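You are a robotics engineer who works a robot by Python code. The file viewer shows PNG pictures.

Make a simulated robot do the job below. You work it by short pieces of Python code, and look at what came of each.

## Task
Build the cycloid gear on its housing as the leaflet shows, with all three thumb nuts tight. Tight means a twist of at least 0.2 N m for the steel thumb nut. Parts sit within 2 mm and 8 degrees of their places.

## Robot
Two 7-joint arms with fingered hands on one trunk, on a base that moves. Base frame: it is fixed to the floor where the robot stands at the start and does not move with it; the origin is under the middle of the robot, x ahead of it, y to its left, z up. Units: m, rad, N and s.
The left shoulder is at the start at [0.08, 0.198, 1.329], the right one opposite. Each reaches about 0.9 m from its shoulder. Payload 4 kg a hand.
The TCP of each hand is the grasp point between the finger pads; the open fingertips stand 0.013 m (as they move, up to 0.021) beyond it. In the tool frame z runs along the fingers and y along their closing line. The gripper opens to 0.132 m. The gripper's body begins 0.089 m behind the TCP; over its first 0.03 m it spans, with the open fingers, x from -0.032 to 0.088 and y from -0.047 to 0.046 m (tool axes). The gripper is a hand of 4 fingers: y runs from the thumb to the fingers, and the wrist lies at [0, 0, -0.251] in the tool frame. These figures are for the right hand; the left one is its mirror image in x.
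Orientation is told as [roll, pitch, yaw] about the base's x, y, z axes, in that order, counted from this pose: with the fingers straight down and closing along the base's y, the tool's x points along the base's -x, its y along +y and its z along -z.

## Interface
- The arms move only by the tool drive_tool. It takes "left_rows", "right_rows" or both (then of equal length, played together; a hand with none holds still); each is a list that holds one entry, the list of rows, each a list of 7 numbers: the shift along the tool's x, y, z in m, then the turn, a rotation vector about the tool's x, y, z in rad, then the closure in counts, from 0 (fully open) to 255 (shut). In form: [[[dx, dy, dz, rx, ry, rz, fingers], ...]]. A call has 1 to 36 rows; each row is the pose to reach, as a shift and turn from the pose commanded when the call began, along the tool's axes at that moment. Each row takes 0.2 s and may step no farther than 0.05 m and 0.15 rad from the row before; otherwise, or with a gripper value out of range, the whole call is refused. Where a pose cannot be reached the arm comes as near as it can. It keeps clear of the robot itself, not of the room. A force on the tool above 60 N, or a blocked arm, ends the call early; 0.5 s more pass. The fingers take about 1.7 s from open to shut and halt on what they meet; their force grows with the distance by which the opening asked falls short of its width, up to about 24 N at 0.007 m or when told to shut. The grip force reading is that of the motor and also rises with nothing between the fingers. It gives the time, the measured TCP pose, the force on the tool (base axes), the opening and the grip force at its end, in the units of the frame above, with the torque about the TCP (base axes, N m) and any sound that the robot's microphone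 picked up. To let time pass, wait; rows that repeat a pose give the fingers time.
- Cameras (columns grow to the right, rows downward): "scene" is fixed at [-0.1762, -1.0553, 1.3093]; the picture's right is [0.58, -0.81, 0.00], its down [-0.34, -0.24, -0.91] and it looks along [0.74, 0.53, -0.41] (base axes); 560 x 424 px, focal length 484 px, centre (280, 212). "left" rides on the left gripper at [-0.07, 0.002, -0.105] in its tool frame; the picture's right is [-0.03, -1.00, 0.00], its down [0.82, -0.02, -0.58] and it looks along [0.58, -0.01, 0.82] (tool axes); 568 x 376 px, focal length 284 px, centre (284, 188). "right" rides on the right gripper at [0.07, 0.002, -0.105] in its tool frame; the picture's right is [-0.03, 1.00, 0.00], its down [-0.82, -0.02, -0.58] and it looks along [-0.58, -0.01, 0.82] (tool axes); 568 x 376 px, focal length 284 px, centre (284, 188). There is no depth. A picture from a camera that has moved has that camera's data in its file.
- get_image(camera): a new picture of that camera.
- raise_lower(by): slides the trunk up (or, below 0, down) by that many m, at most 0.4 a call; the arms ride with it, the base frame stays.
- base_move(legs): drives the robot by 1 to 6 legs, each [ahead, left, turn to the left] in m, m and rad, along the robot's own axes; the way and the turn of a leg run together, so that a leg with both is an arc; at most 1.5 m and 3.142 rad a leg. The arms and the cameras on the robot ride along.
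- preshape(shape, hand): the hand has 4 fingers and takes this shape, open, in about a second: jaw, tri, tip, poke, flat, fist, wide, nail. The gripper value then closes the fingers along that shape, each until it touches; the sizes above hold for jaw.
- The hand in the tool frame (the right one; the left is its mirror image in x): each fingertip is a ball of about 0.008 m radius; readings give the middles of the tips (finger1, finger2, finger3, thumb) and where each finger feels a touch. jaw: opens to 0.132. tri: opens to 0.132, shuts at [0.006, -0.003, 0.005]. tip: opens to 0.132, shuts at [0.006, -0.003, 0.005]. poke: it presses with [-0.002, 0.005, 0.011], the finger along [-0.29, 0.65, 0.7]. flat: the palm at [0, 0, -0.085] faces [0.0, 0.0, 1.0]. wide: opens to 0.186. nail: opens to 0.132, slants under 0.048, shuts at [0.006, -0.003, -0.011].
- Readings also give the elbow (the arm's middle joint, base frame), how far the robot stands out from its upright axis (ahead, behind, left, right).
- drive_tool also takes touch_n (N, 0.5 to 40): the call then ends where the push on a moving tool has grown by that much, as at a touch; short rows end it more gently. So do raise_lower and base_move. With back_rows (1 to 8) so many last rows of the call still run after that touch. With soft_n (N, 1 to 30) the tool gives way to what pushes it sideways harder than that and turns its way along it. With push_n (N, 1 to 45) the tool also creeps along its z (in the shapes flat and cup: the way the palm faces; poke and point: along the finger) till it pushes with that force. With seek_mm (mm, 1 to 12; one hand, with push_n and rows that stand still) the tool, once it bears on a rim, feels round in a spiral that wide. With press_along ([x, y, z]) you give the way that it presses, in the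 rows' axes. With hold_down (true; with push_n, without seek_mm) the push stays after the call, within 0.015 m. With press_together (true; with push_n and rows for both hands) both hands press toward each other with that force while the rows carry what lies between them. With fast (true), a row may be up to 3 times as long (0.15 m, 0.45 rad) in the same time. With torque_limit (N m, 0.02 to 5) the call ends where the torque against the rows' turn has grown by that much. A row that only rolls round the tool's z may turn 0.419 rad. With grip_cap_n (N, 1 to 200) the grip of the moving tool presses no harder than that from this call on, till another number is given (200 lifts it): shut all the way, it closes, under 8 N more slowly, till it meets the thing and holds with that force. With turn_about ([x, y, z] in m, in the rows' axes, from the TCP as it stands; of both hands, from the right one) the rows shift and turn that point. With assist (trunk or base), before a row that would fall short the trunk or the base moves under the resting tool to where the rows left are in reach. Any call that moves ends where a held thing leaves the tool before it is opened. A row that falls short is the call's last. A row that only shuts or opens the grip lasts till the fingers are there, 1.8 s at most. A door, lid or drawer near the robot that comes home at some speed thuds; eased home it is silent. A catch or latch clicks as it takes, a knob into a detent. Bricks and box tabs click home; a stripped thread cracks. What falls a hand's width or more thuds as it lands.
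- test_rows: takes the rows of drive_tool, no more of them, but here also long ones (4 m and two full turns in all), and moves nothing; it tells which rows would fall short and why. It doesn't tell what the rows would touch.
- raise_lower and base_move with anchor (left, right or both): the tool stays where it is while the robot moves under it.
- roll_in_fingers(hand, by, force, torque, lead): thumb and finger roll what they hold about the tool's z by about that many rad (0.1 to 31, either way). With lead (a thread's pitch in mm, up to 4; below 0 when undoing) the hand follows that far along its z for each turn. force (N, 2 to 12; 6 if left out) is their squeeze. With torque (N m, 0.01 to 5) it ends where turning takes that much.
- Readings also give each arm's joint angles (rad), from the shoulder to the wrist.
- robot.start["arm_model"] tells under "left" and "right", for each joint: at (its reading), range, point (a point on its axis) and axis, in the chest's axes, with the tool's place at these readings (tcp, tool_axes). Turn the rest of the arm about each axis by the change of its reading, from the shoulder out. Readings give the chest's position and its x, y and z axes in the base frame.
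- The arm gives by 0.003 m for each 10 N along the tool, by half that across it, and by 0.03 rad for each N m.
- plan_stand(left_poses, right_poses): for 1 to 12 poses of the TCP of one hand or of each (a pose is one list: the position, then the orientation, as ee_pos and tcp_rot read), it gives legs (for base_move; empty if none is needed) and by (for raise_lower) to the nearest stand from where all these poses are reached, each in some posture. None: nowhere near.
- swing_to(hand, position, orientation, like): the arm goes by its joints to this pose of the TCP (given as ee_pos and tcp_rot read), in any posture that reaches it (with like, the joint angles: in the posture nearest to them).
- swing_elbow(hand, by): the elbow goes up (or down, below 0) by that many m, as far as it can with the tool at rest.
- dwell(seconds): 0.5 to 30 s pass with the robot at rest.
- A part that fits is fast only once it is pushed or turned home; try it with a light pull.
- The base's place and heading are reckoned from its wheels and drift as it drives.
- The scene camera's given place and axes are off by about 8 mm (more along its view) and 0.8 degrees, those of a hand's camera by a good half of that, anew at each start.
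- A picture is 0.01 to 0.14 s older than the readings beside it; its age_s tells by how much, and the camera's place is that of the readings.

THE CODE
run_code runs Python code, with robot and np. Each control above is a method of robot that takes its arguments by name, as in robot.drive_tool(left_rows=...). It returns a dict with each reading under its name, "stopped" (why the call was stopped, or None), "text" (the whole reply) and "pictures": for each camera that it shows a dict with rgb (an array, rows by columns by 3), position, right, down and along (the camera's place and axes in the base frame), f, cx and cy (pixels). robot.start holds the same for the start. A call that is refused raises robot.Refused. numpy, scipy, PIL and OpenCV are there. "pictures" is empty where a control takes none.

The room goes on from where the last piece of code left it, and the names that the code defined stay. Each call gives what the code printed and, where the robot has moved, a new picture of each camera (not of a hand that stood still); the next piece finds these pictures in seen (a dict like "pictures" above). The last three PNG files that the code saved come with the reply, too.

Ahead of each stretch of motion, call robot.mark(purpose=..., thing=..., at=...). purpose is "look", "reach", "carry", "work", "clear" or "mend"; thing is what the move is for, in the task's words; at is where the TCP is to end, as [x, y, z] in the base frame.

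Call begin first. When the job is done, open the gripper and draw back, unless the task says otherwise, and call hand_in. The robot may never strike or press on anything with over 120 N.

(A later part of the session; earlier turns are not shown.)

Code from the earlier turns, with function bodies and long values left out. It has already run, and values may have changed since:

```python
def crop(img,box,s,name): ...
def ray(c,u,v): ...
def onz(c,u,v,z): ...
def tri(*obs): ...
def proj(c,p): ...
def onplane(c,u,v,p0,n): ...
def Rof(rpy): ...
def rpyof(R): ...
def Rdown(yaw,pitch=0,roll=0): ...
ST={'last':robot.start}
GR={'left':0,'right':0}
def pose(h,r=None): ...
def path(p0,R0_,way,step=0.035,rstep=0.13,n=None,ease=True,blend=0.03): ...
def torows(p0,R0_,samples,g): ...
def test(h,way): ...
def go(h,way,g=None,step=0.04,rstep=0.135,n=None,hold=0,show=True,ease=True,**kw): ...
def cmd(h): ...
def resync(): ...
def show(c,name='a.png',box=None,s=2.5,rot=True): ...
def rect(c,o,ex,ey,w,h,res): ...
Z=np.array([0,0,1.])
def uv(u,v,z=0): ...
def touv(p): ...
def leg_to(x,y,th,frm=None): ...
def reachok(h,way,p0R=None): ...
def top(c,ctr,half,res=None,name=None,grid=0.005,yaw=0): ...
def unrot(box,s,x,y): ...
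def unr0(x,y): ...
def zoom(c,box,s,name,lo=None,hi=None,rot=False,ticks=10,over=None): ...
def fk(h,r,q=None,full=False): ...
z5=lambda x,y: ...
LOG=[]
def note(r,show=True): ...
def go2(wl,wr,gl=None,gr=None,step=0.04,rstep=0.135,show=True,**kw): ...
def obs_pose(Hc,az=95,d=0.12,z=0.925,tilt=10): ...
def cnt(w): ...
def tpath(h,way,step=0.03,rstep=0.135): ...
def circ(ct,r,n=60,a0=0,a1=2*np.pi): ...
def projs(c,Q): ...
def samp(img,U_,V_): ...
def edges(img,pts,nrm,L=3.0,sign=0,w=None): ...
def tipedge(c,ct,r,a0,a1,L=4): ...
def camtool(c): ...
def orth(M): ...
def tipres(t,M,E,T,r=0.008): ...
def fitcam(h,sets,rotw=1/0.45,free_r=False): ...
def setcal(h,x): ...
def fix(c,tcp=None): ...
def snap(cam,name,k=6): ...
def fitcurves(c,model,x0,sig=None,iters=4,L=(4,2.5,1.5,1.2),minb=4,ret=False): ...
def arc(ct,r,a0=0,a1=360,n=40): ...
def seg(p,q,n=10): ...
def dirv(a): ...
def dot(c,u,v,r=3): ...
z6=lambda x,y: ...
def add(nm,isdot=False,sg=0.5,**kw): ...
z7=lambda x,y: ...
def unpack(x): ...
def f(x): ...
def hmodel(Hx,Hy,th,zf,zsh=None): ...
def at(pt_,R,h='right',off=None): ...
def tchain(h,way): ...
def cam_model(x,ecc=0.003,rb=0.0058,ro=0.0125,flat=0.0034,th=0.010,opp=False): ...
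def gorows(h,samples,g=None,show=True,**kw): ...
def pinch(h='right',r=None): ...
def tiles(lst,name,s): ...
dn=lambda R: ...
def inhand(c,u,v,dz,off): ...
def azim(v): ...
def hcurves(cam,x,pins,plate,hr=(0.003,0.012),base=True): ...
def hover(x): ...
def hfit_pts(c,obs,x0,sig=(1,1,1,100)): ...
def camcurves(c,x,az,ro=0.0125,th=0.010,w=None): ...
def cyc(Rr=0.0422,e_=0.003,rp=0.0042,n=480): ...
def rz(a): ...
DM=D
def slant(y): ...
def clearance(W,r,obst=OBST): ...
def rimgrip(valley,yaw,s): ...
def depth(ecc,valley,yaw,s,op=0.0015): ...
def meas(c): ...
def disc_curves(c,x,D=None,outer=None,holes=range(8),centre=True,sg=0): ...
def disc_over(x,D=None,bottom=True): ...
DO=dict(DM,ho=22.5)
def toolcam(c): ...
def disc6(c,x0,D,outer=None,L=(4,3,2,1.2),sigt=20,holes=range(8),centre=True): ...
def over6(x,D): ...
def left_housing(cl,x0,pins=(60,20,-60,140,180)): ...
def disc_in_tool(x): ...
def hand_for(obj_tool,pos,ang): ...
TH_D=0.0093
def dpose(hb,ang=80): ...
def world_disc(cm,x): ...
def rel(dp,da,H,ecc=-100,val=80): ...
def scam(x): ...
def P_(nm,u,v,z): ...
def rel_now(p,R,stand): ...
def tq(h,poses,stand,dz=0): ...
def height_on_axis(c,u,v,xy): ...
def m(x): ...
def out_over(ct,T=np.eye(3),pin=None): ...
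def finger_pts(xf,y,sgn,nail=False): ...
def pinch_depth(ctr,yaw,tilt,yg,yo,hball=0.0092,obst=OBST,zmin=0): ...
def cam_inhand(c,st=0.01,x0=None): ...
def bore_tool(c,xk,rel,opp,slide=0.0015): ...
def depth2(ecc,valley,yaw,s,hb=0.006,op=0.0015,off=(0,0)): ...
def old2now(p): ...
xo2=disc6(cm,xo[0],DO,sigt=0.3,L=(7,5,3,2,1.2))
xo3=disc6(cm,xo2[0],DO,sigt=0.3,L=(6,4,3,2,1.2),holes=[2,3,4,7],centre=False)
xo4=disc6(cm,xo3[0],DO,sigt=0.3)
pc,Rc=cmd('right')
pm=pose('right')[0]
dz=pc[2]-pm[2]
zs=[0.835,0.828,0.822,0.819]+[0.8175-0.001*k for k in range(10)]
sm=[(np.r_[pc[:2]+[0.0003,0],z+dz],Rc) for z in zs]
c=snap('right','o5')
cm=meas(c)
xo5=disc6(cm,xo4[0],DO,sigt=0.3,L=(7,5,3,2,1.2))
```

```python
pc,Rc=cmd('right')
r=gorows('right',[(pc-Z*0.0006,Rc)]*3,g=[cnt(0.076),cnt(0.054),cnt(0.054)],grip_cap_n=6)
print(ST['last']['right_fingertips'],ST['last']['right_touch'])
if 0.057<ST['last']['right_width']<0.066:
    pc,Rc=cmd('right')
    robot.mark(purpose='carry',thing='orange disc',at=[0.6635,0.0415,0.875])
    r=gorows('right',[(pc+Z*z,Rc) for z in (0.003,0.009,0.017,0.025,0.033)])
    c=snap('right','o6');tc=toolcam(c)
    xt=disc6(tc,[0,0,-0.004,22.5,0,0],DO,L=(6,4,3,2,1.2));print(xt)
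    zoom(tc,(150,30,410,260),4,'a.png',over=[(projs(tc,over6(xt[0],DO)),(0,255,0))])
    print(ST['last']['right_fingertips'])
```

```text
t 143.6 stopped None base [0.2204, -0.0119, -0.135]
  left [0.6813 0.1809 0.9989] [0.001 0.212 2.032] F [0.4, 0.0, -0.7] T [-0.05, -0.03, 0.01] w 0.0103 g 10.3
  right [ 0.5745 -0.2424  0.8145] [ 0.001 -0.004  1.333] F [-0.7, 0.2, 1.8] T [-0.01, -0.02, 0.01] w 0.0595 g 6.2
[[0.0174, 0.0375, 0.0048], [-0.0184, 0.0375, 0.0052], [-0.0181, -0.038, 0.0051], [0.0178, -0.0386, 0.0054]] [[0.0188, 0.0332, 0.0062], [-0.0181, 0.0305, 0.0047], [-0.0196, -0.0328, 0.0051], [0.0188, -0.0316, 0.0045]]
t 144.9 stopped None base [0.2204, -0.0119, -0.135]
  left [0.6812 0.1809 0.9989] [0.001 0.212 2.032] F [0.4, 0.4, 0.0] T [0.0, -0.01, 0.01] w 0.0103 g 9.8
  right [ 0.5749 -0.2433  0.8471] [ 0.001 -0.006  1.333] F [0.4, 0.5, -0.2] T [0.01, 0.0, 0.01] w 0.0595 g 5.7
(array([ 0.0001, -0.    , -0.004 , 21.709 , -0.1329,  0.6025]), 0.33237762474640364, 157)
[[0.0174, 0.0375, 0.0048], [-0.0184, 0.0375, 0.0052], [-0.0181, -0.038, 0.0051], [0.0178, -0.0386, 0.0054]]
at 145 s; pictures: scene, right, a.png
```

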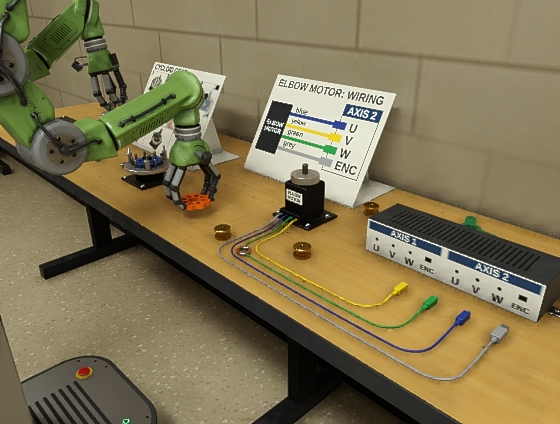

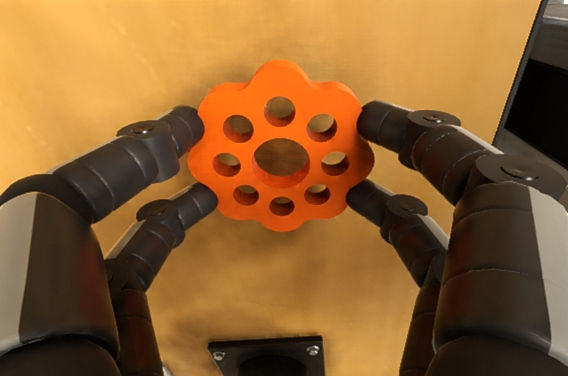

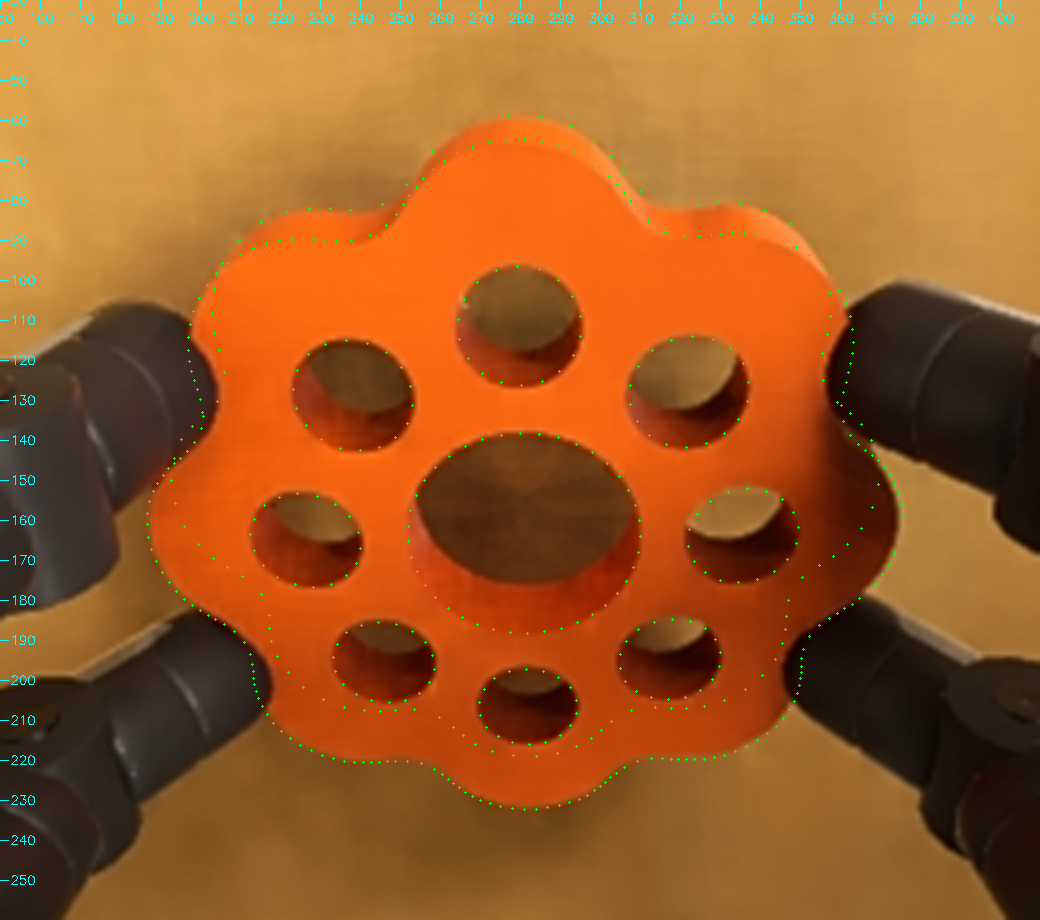

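```python
Hn=np.array([0.6632,0.0388,0.8496,1.7])
ot=disc_in_tool(xt[0])
# valley of the fit is at +21.7 deg from the hand's yaw; wanted 57.5+45+Hyaw
def otarget(H,zb,ot): return hand_for(ot,H[:3]+DM['e']*dirv(H[3]+80)+Z*(zb+TH_D),H[3]+102.5)
pt_,Rt=otarget(Hn,0.033,ot);print(pt_,np.degrees(rpyof(Rt)))
way=[(np.array([0.605,-0.125,0.925]),Rt),(np.r_[pt_[:2],0.925],Rt),(pt_,Rt)]
print(tpath('right',way))
p0,R0_=cmd('right');sm=path(p0,R0_,way,0.025,0.135)
for p,R in sm: print(np.round(p,4), round(np.hypot(*(p[:2]-Hn[:2])),3), round(p[2]-0.0133-Hn[2],4))
```

```text
[0.6636 0.0414 0.8959] [ 0.1329 -0.6025 82.4903]
(13, 'every row is in reach')
[ 0.5777 -0.231   0.8545] 0.283 -0.0084
[ 0.5829 -0.2107  0.868 ] 0.262 0.0051
[ 0.5882 -0.1904  0.8815] 0.241 0.0186
[ 0.5934 -0.17    0.8951] 0.22 0.0322
[ 0.5986 -0.1497  0.9086] 0.199 0.0457
[ 0.6043 -0.1289  0.92  ] 0.178 0.0571
[ 0.6115 -0.1065  0.925 ] 0.154 0.0621
[ 0.6198 -0.083   0.925 ] 0.129 0.0621
[ 0.6281 -0.0595  0.925 ] 0.104 0.0621
[ 0.6364 -0.0359  0.925 ] 0.079 0.0621
[ 0.6446 -0.0124  0.925 ] 0.054 0.0621
[0.6529 0.0112 0.925 ] 0.029 0.0621
[0.6602 0.0317 0.9218] 0.008 0.0589
[0.6636 0.0414 0.9071] 0.003 0.0442
[0.6636 0.0414 0.8959] 0.003 0.033
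at 145 s; pictures: scene
```

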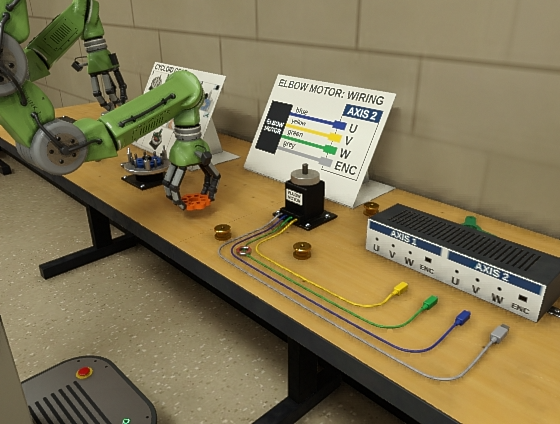

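```python
r=go('right',way,step=0.025,hold=1)
c=snap('right','o7');tc=toolcam(c);cm=meas(c)
xt=disc6(tc,xt[0],DO,L=(3,2,1.2));print(xt)
zoom(cm,(60,0,500,300),2.5,'a.png',over=[(projs(cm,hover(Hn)),(255,0,255)),(projs(tc,over6(xt[0],DO)),(0,255,0))])
zoom(cm,(60,0,500,300),2.5,'b.png',ticks=20)
```

```text
t 149.2 stopped None base [0.2204, -0.0119, -0.135]
  left [0.6814 0.1823 0.9993] [0.001 0.212 2.032] F [-0.4, -0.5, 0.0] T [0.0, -0.01, 0.04] w 0.0112 g 10.0
  right [0.6619 0.0397 0.8956] [ 0.    -0.014  1.441] F [-0.1, -0.6, -0.2] T [-0.03, 0.01, 0.01] w 0.0592 g 5.9
(array([ 0.0001,  0.    , -0.004 , 21.8339, -0.1866,  0.4662]), 0.25330259157493484, 158)
at 149 s; pictures: scene, right, a.png, b.png
```

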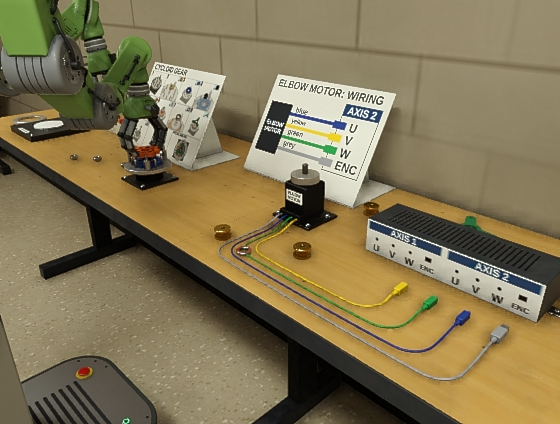

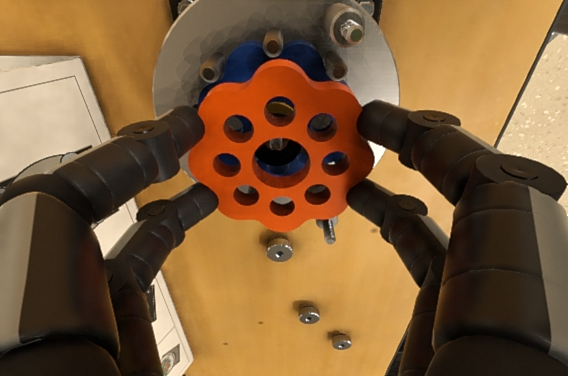

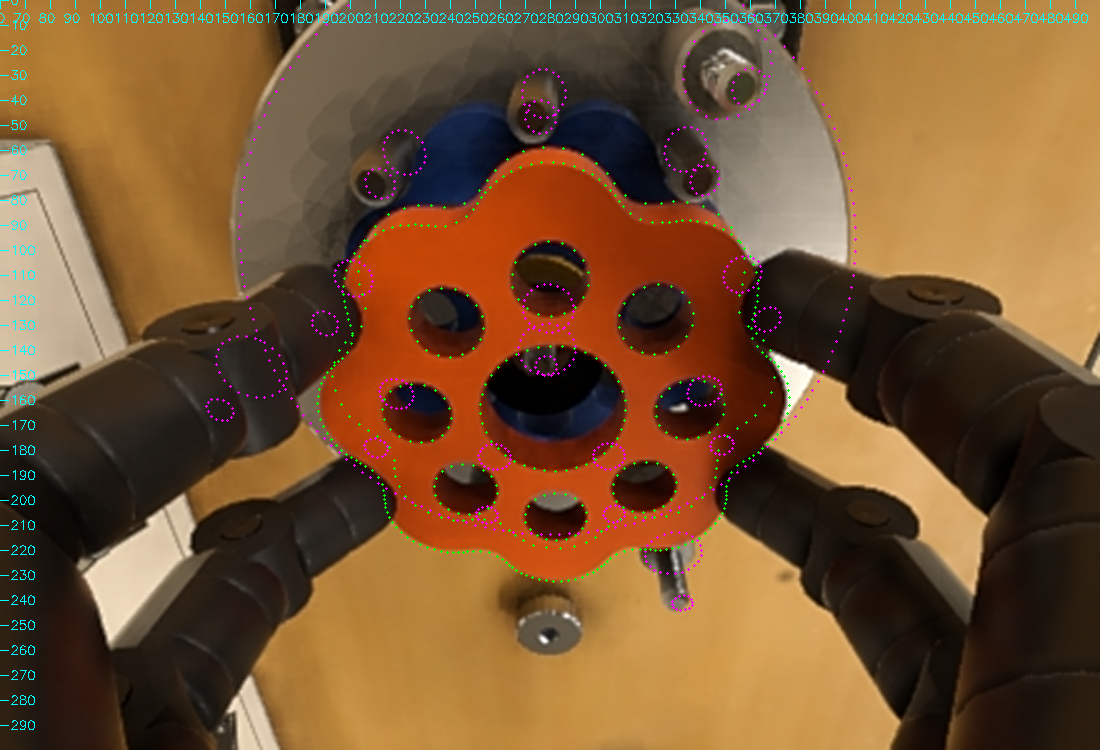

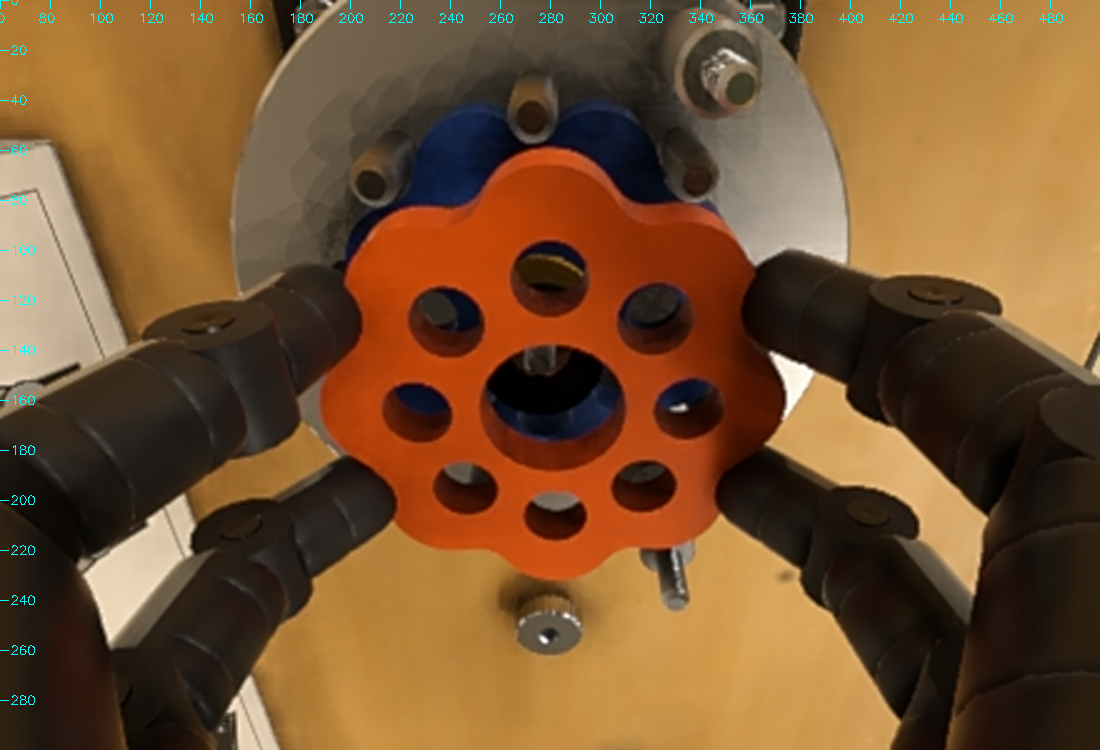

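```python
obs=[('pin',-60,208.4,73.2),('pin',-100,273.2,47.2),('pin',-140,339.2,71.6),('stud',-130,355.6,35.6),('stud',110,330.8,241.2),('pil',0,276.4,146.4)]
x=hfit_pts(cm,obs,Hn);print(x)
H7=x[0]
xh=fitcurves(cm,lambda x:hcurves(cm,x,[],[(-75,-20),(180,225)]),H7,[1,1,0.0005,0.01],L=(3,2,1.2));print(xh)
dp,da,tl=world_disc(cm,xt[0]);print(dp,da,tl)
print(rel(dp,da,H7,ecc=80,val=57.5),rel(dp,da,xh[0],ecc=80,val=57.5))
zoom(cm,(140,0,420,260),4,'a.png',over=[(projs(cm,hover(H7)),(255,0,255))])
```

```text
(array([0.6644, 0.0387, 0.8497, 1.7494]), array([ 0.7,  0.5, -0.1, -0.3, -0.3,  0.5,  0.2, -0.6, -0.1,  0.1, -0.5, -0.1]))
(array([0.6648, 0.0379, 0.8491, 1.7494]), 0.2582841800840291, 36)
[0.6619 0.0399 0.8916] 104.39640621968329 [-0.2285 -0.309 ]
(array([2.8751, 1.4907]), 'bottom over floor', np.float64(32.58018409398788), 'turn', np.float64(-0.14701701664144196)) (array([3.3144, 0.7243]), 'bottom over floor', np.float64(33.1433988522466), 'turn', np.float64(-0.14701701664144196))
at 149 s; pictures: a.png
```

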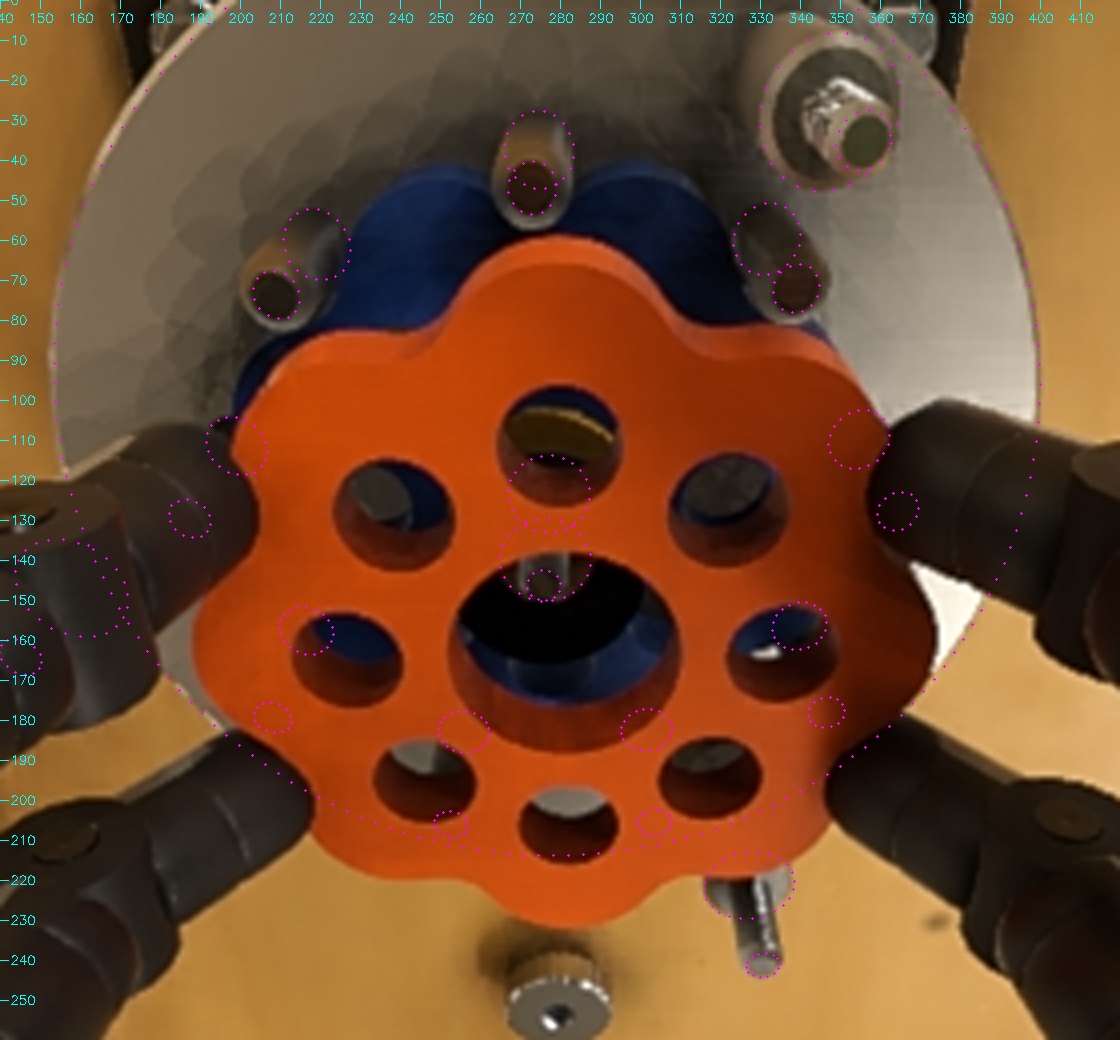

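```python
pc,Rc=cmd('right')
tgt=np.array([0.6656,0.0414,pc[2]-0.0075]);R2=rz(-0.15)@Rc
r=gorows('right',[(np.r_[tgt[:2],pc[2]-0.003],R2),(tgt,R2),(tgt,R2)],touch_n=2.5)
c=snap('right','o8');tc=toolcam(c);cm=meas(c)
xt=disc6(tc,xt[0],DO,L=(3,2,1.2));print(xt)
dp,da,tl=world_disc(cm,xt[0]);print(rel(dp,da,H7,ecc=80,val=57.5),tl)
zoom(cm,(140,0,420,260),4,'a.png',over=[(projs(cm,hover(H7)),(255,0,255))])
```

```text
t 150.3 stopped None base [0.2204, -0.0119, -0.135]
  left [0.6814 0.1824 0.9993] [0.001 0.215 2.033] F [-0.1, -0.2, -0.9] T [-0.01, -0.02, -0.01] w 0.0112 g 10.2
  right [0.6629 0.0405 0.889 ] [ 0.    -0.014  1.441] F [0.1, 0.4, -0.3] T [0.01, 0.03, -0.04] w 0.0591 g 5.8
(array([ 0.0001, -0.    , -0.0042, 21.8095, -0.2196,  0.5424]), 0.2765138003625237, 158)
(array([1.7989, 0.6679]), 'bottom over floor', np.float64(25.82801945186386), 'turn', np.float64(-0.12225397236274205)) [-0.2513 -0.2291]
at 150 s; pictures: scene, right, a.png
```

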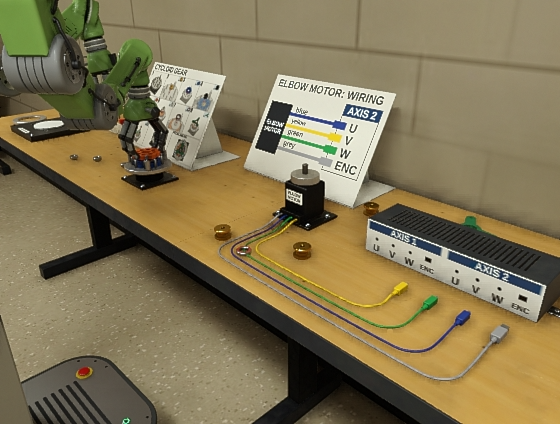

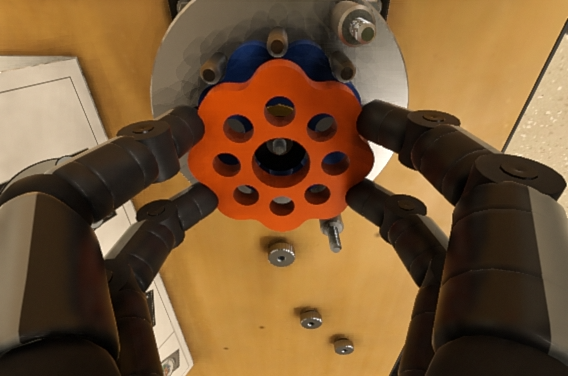

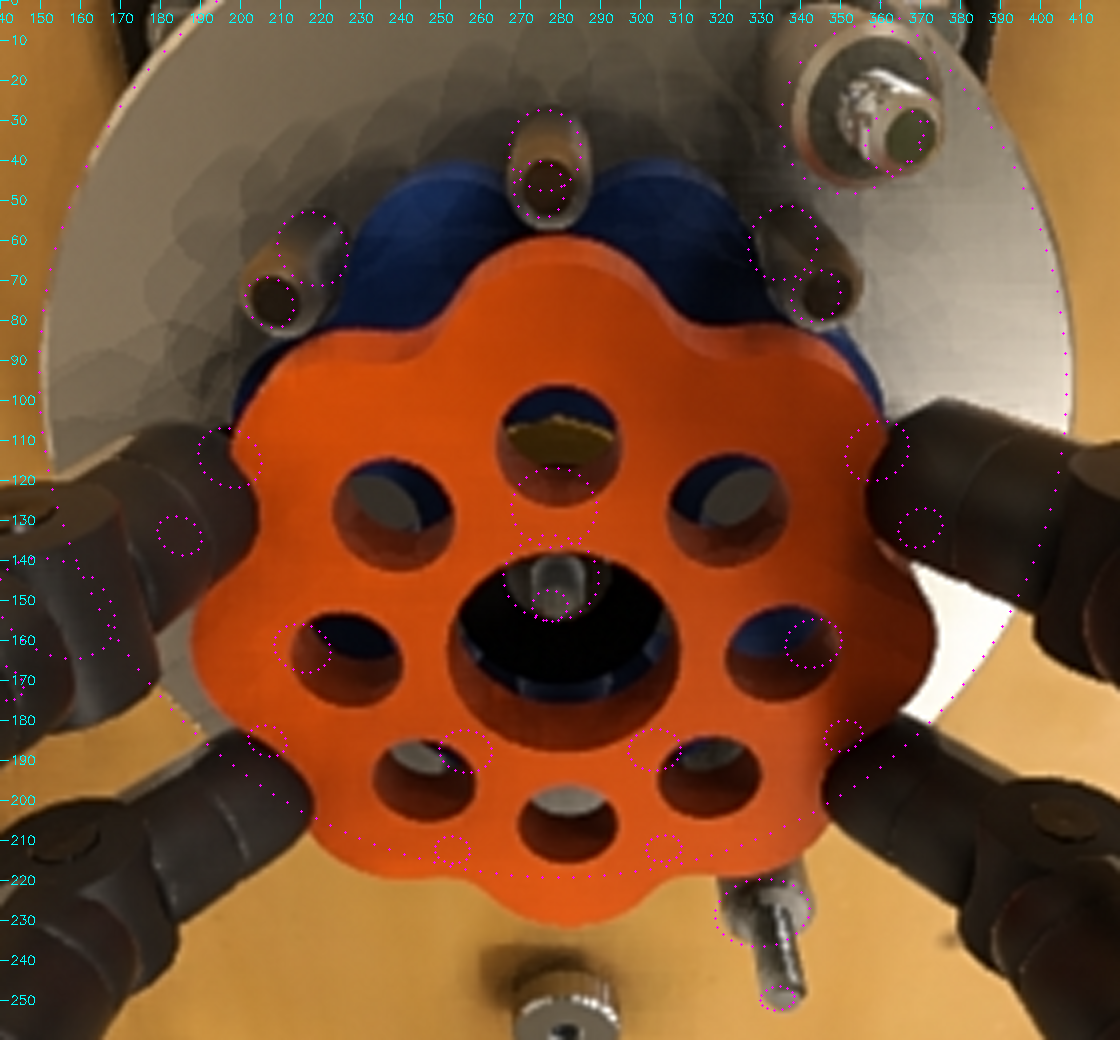

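```python
obs=[('pin',-60,208.3,75),('pin',-100,276.8,46.5),('pin',-140,347,73.8),('stud',-130,367.5,34.3),('stud',110,335.8,249.3),('pil',0,279.8,150.8)]
x=hfit_pts(cm,obs,H7);print(x);H8=x[0]
print(rel(dp,da,H8,ecc=80,val=57.5))
```

```text
(array([0.6635, 0.0384, 0.8502, 1.6066]), array([ 0.9, -0.2,  0.4,  0.1, -0.4, -0.3, -0.4, -0.3,  0.1,  0.6, -0.6,  0.3]))
(array([0.9145, 0.4202]), 'bottom over floor', np.float64(25.300584347102028), 'turn', np.float64(-0.26504363227913075))
at 150 s; pictures: none, as the robot has not moved
```

```python
pc,Rc=cmd('right');R2=rz(-0.2)@Rc
dxy=np.array([0.0008,0.0003,0])
sm=[(pc+dxy-Z*0.0005,R2)]+[(pc+dxy-Z*0.001*k,R2) for k in range(1,9)]
r=gorows('right',sm,touch_n=1.8)
c=snap('right','o9');tc=toolcam(c);cm=meas(c)
xt=disc6(tc,xt[0],DO,L=(3,2,1.2));print(xt)
dp,da,tl=world_disc(cm,xt[0]);print(rel(dp,da,H8,ecc=80,val=57.5),tl)
print(ST['last']['right_touch'])
zoom(cm,(140,0,420,260),4,'a.png',over=[(projs(cm,hover(H8)),(255,0,255))])
```

```text
t 151.7 stopped stopped in row 5 (right hand): the force on the tool changed by as much as was asked; the commanded pose now lies on the row's line, as far along as the tool got base [0.2204, -0.0119, -0.135]
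  left [0.6816 0.1824 0.9992] [0.001 0.213 2.033] F [0.3, 0.4, -1.3] T [0.01, 0.04, -0.03] w 0.0112 g 9.7
  right [0.6651 0.0415 0.8876] [ 0.002 -0.014  1.441] F [0.7, -0.2, -0.9] T [0.02, 0.0, 0.01] w 0.0591 g 6.3
  > stopped in row 5 (right hand): the force on the tool changed by as much as was asked; the commanded pose now lies on the row's line, as far along as the tool got
(array([ 0.0001,  0.    , -0.0042, 21.7715, -0.3727,  0.5643]), 0.25279844570227905, 158)
(array([-1.2515, -0.5745]), 'bottom over floor', np.float64(23.86056166163153), 'turn', np.float64(-0.2272830040723619)) [-0.2868 -0.2024]
[[0.019, 0.0322, 0.0049], [-0.0185, 0.0324, 0.0061], [-0.0182, -0.0323, 0.004], [0.0188, -0.0312, 0.0049]]
at 152 s; pictures: scene, a.png
```

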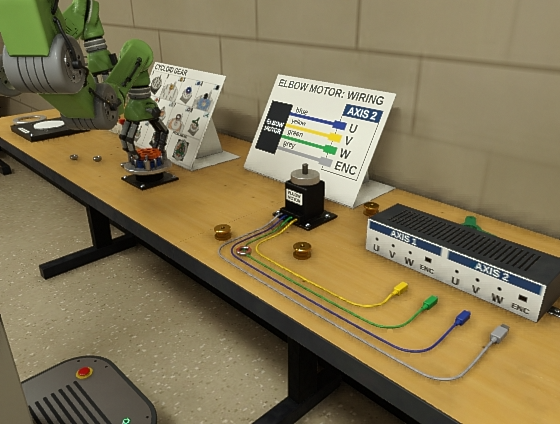

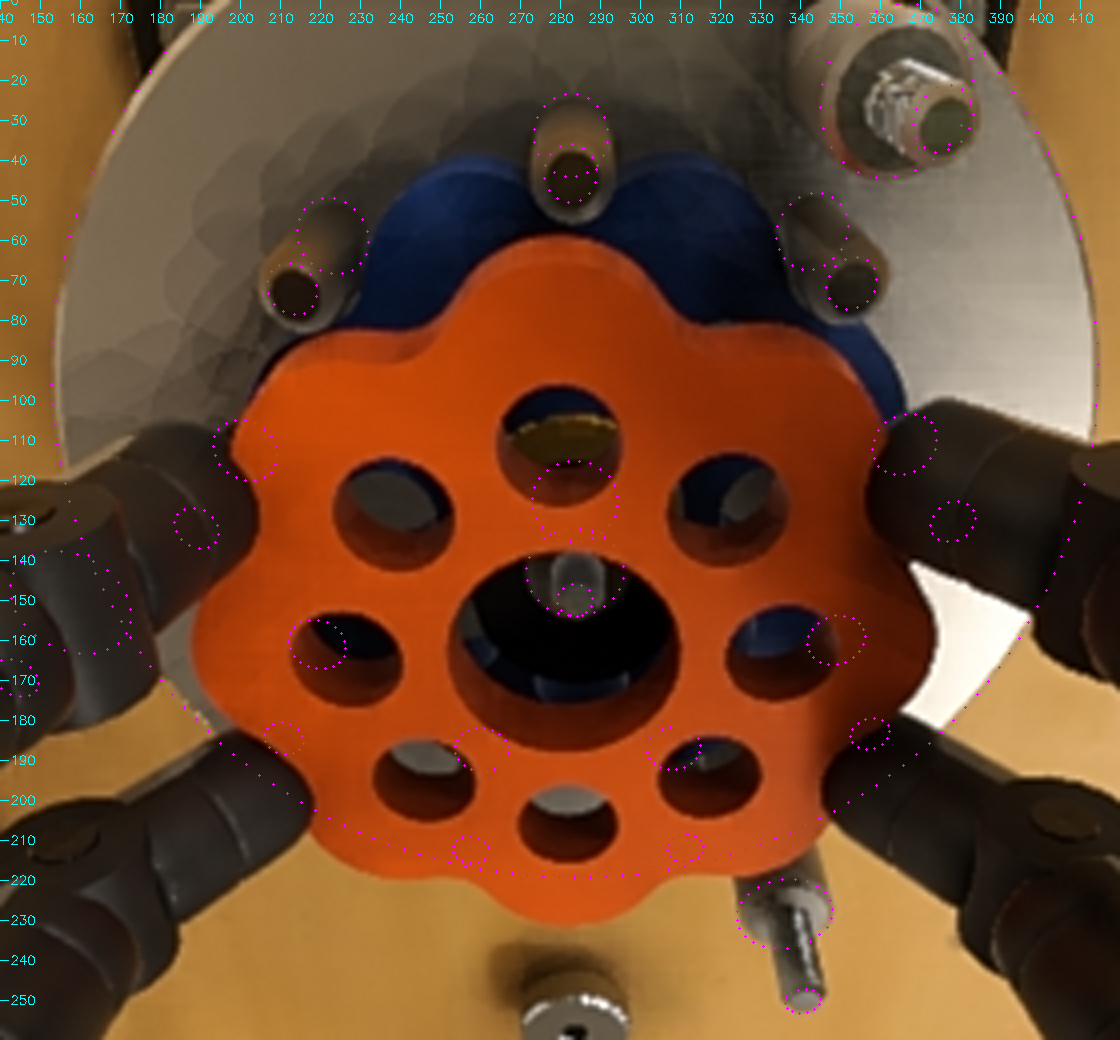

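```python
pc,Rc=cmd('right')
dxy=np.array([-0.0016,-0.0007,0])
sm=[(pc+dxy,Rc),(pc+dxy-Z*0.0005,Rc)]+[(pc+dxy-Z*0.001*k,Rc) for k in range(1,6)]
r=gorows('right',sm,touch_n=2.5)
c=snap('right','o10');tc=toolcam(c);cm=meas(c)
xt=disc6(tc,xt[0],DO,L=(3,2,1.2));print(xt)
dp,da,tl=world_disc(cm,xt[0]);print(rel(dp,da,H8,ecc=80,val=57.5),tl)
print(ST['last']['right_touch'])
zoom(cm,(140,0,420,260),4,'a.png',over=[(projs(cm,hover(H8)),(255,0,255))])
```

```text
t 153.3 stopped stopped in row 5 (right hand): the force on the tool changed by as much as was asked; the commanded pose now lies on the row's line, as far along as the tool got base [0.2204, -0.0119, -0.135]
  left [0.6816 0.1824 0.9992] [0.001 0.213 2.033] F [-1.2, -0.4, -0.5] T [0.0, -0.05, 0.0] w 0.0112 g 9.8
  right [0.6645 0.041  0.8882] [ 0.002 -0.014  1.441] F [0.0, -0.2, 0.1] T [0.03, 0.03, 0.0] w 0.0591 g 5.8
  > stopped in row 5 (right hand): the force on the tool changed by as much as was asked; the commanded pose now lies on the row's line, as far along as the tool got
(array([ 0.0001,  0.    , -0.0042, 21.8303, -0.3619,  0.5646]), 0.2615153406720907, 158)
(array([-0.6125, -0.0408]), 'bottom over floor', np.float64(24.51118629999849), 'turn', np.float64(-0.28610887529139006)) [-0.276  -0.2036]
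[[0.0199, 0.0319, 0.0053], [-0.0184, 0.0318, 0.0059], [-0.02, -0.0324, 0.0048], [0.0184, -0.0324, 0.0051]]
at 153 s; pictures: scene, a.png
```

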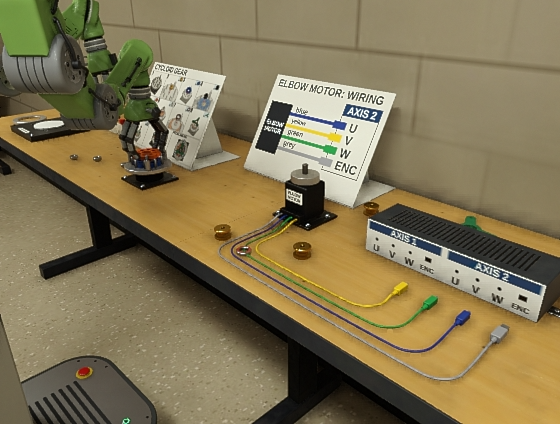

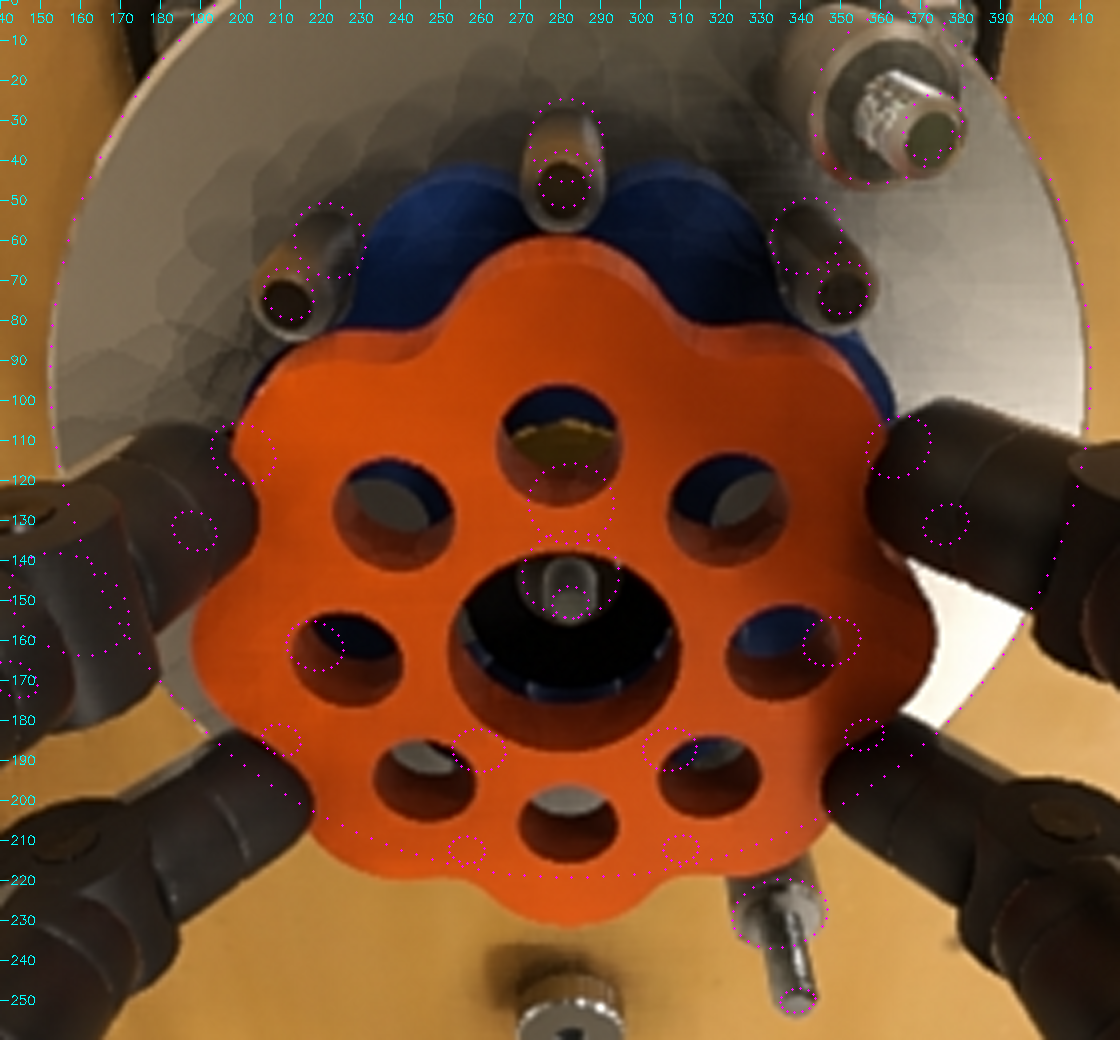

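```python
obs=[('pin',-60,212.5,75.8),('pin',-100,280.8,47.5),('pin',-140,351.3,74.3),('stud',-130,372.5,34.8),('stud',110,339.3,250.5),('pil',0,282.8,151.8)]
x=hfit_pts(cm,obs,H8);print(x);H10=x[0]
print(rel(dp,da,H10,ecc=80,val=57.5))
cc=H10[:3]+DM['e']*dirv(H10[3]+80)+Z*0.0195
zoom(cm,(245,125,320,195),14,'a.png',lo=0,hi=70,over=[(projs(cm,circ(cc,0.0123,90)),(255,0,255)),(projs(cm,circ(dp-Z*TH_D,0.0125,90)),(0,255,0))])
```

```text
(array([0.6635, 0.0394, 0.85  , 1.7032]), array([ 0.3, -0. ,  0.4, -0.1, -0.6, -0.1, -0.1, -0.1,  0.1,  0.3, -0.1,  0.2]))
(array([-0.5779,  0.8788]), 'bottom over floor', np.float64(24.788089751131338), 'turn', np.float64(-0.18947645077757613))
at 153 s; pictures: a.png
```

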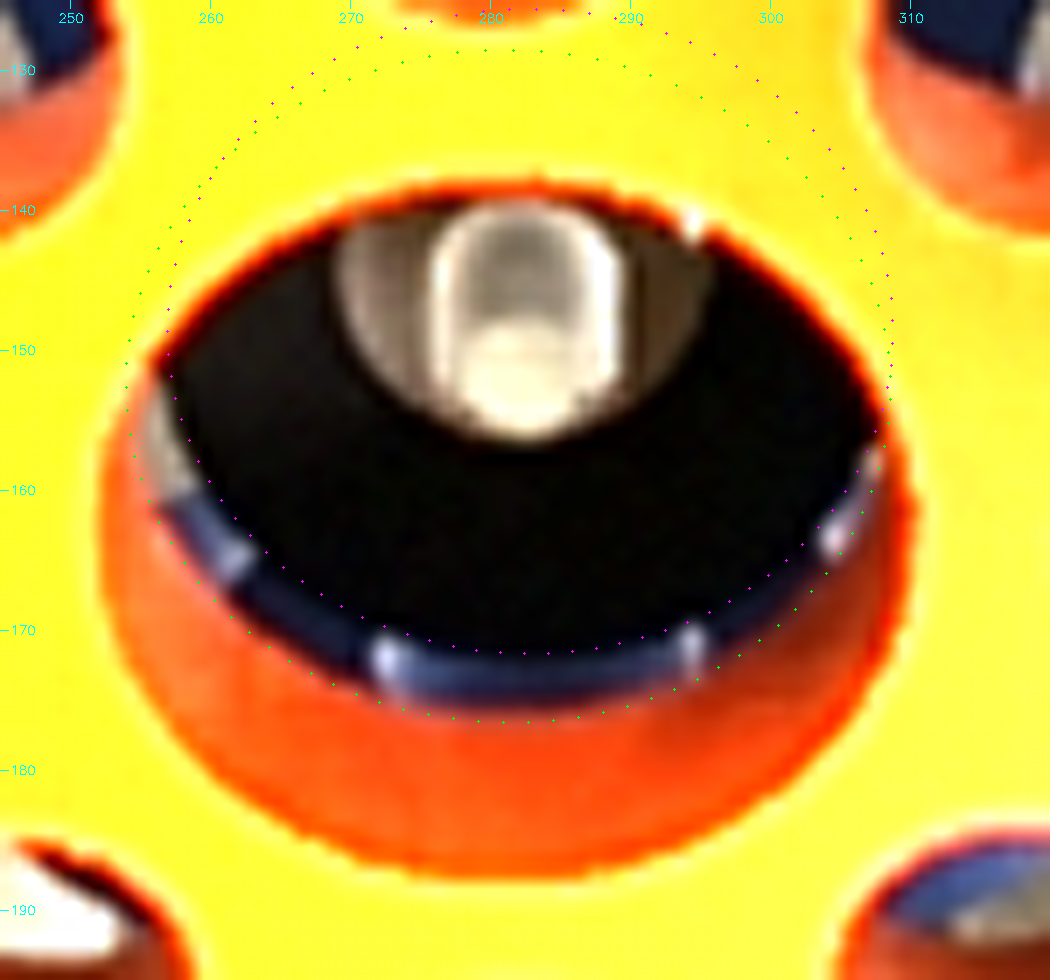

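```python
pc,Rc=cmd('right')
d=np.array([-0.0007,0.0008,-0.0012])
r=gorows('right',[(pc+d*[1,1,0.4],Rc),(pc+d,Rc)])
c=snap('right','o11');tc=toolcam(c);cm=meas(c)
xt=disc6(tc,xt[0],DO,L=(3,2,1.2));print(xt)
dp,da,tl=world_disc(cm,xt[0]);print(rel(dp,da,H10,ecc=80,val=57.5),tl)
zoom(cm,(140,0,420,260),4,'a.png',over=[(projs(cm,hover(H10)),(255,0,255))])
zoom(cm,(245,125,320,195),14,'b.png',lo=0,hi=70,over=[(projs(cm,circ(cc,0.0123,90)),(255,0,255)),(projs(cm,circ(dp-Z*TH_D,0.0125,90)),(0,255,0))])
```

```text
t 154.2 stopped None base [0.2204, -0.0119, -0.135]
  left [0.6814 0.1823 0.9993] [0.001 0.213 2.033] F [0.5, -0.6, -0.4] T [-0.03, 0.0, -0.01] w 0.0112 g 10.1
  right [0.6633 0.0422 0.8877] [ 0.002 -0.014  1.441] F [1.6, -0.3, 1.4] T [0.05, 0.06, 0.01] w 0.0592 g 5.8
(array([ 0.0001, -0.0001, -0.0042, 21.7699, -0.2972,  0.478 ]), 0.2716426117553509, 158)
(array([ 0.5107, -0.3217]), 'bottom over floor', np.float64(24.249777463340006), 'turn', np.float64(-0.12970690397804674)) [-0.2231 -0.2977]
at 154 s; pictures: scene, a.png, b.png
```

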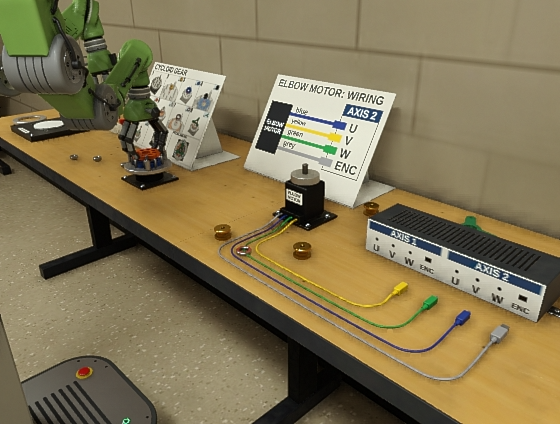

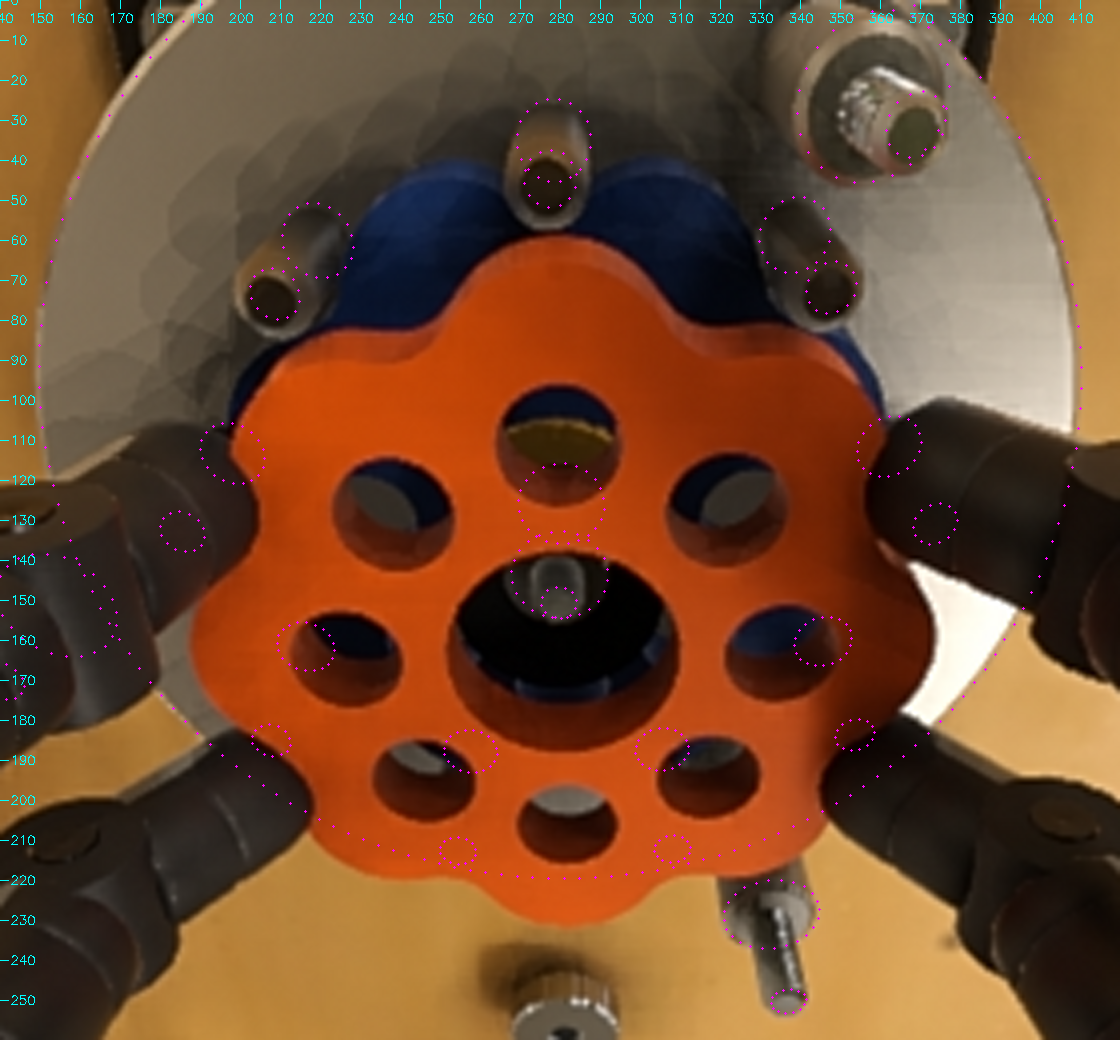

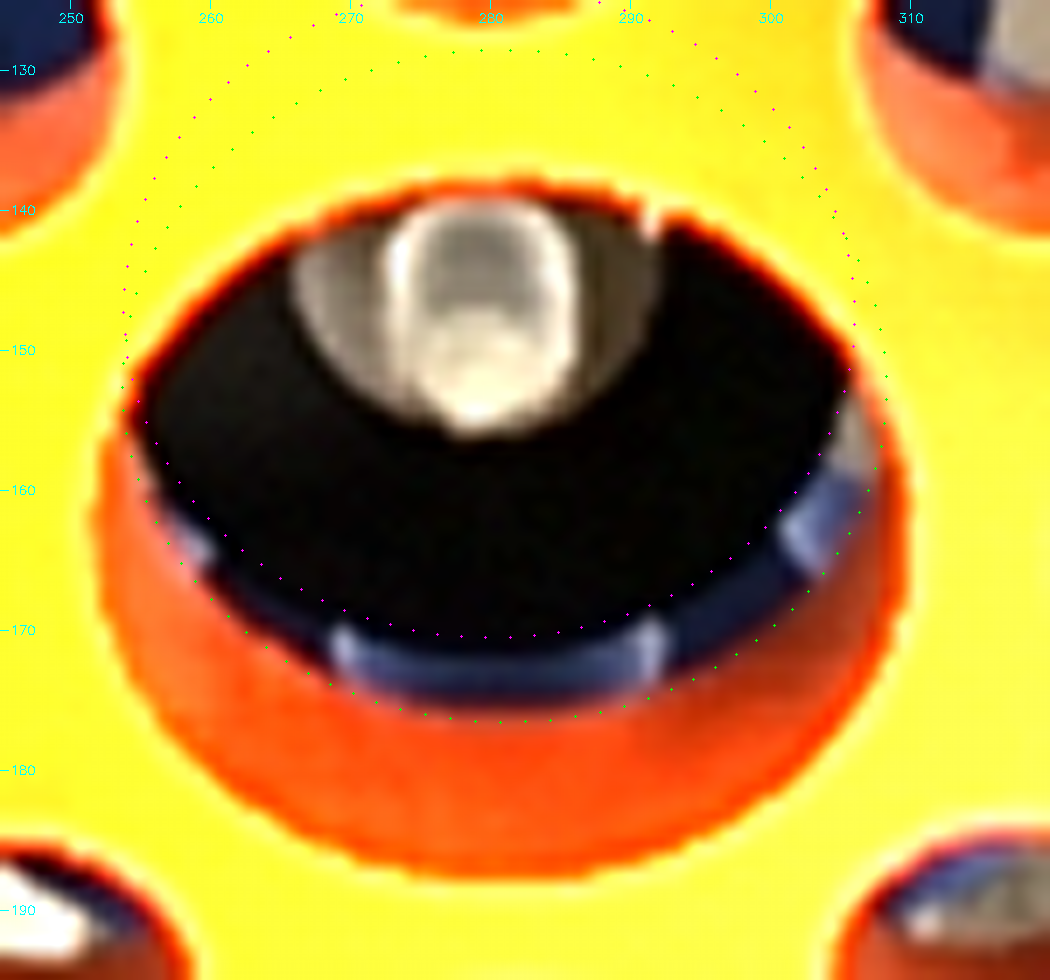

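```python
pc,Rc=cmd('right')
robot.mark(purpose='clear',thing='orange disc',at=list(pc+Z*0.03))
g=cnt(0.070)
sm=[(pc+[0.0003,0,0.0003],Rc),(pc+[0.0003,0,0.001],Rc),(pc+[0.0003,0,0.005],Rc),(pc+Z*0.015,Rc),(pc+Z*0.026,Rc),(pc+Z*0.032,Rc)]
r=gorows('right',sm,g=g)
c=snap('right','o12');cm=meas(c)
x0=np.r_[H10[:3]+DM['e']*dirv(H10[3]+80)+Z*0.0195,H10[3]+57.5,0,0]
xd=disc6(cm,x0,DO,L=(6,4,3,2,1.2),centre=False);print(xd,(xd[0][:3]-x0[:3])*1000)
zoom(cm,(150,0,410,220),4,'a.png',over=[(projs(cm,hover(H10)),(255,0,255)),(projs(cm,over6(x0,DO)),(0,255,0))])
zoom(cm,(150,0,410,220),4,'b.png')
```

```text
t 156.5 stopped None base [0.2204, -0.0119, -0.135]
  left [0.6814 0.1824 0.9993] [0.001 0.215 2.034] F [-0.2, 0.6, -0.3] T [-0.03, -0.01, -0.01] w 0.0106 g 10.1
  right [0.6624 0.0417 0.9174] [ 0.    -0.014  1.441] F [0.4, 0.7, 0.3] T [0.03, 0.0, 0.04] w 0.0694 g 0.2
(array([ 0.664 ,  0.0419,  0.8698, 59.0599, -0.3812, -0.1347]), 0.1515372311725534, 128) [ 0.0681 -0.1405  0.3849]
at 157 s; pictures: scene, right, a.png, b.png
```

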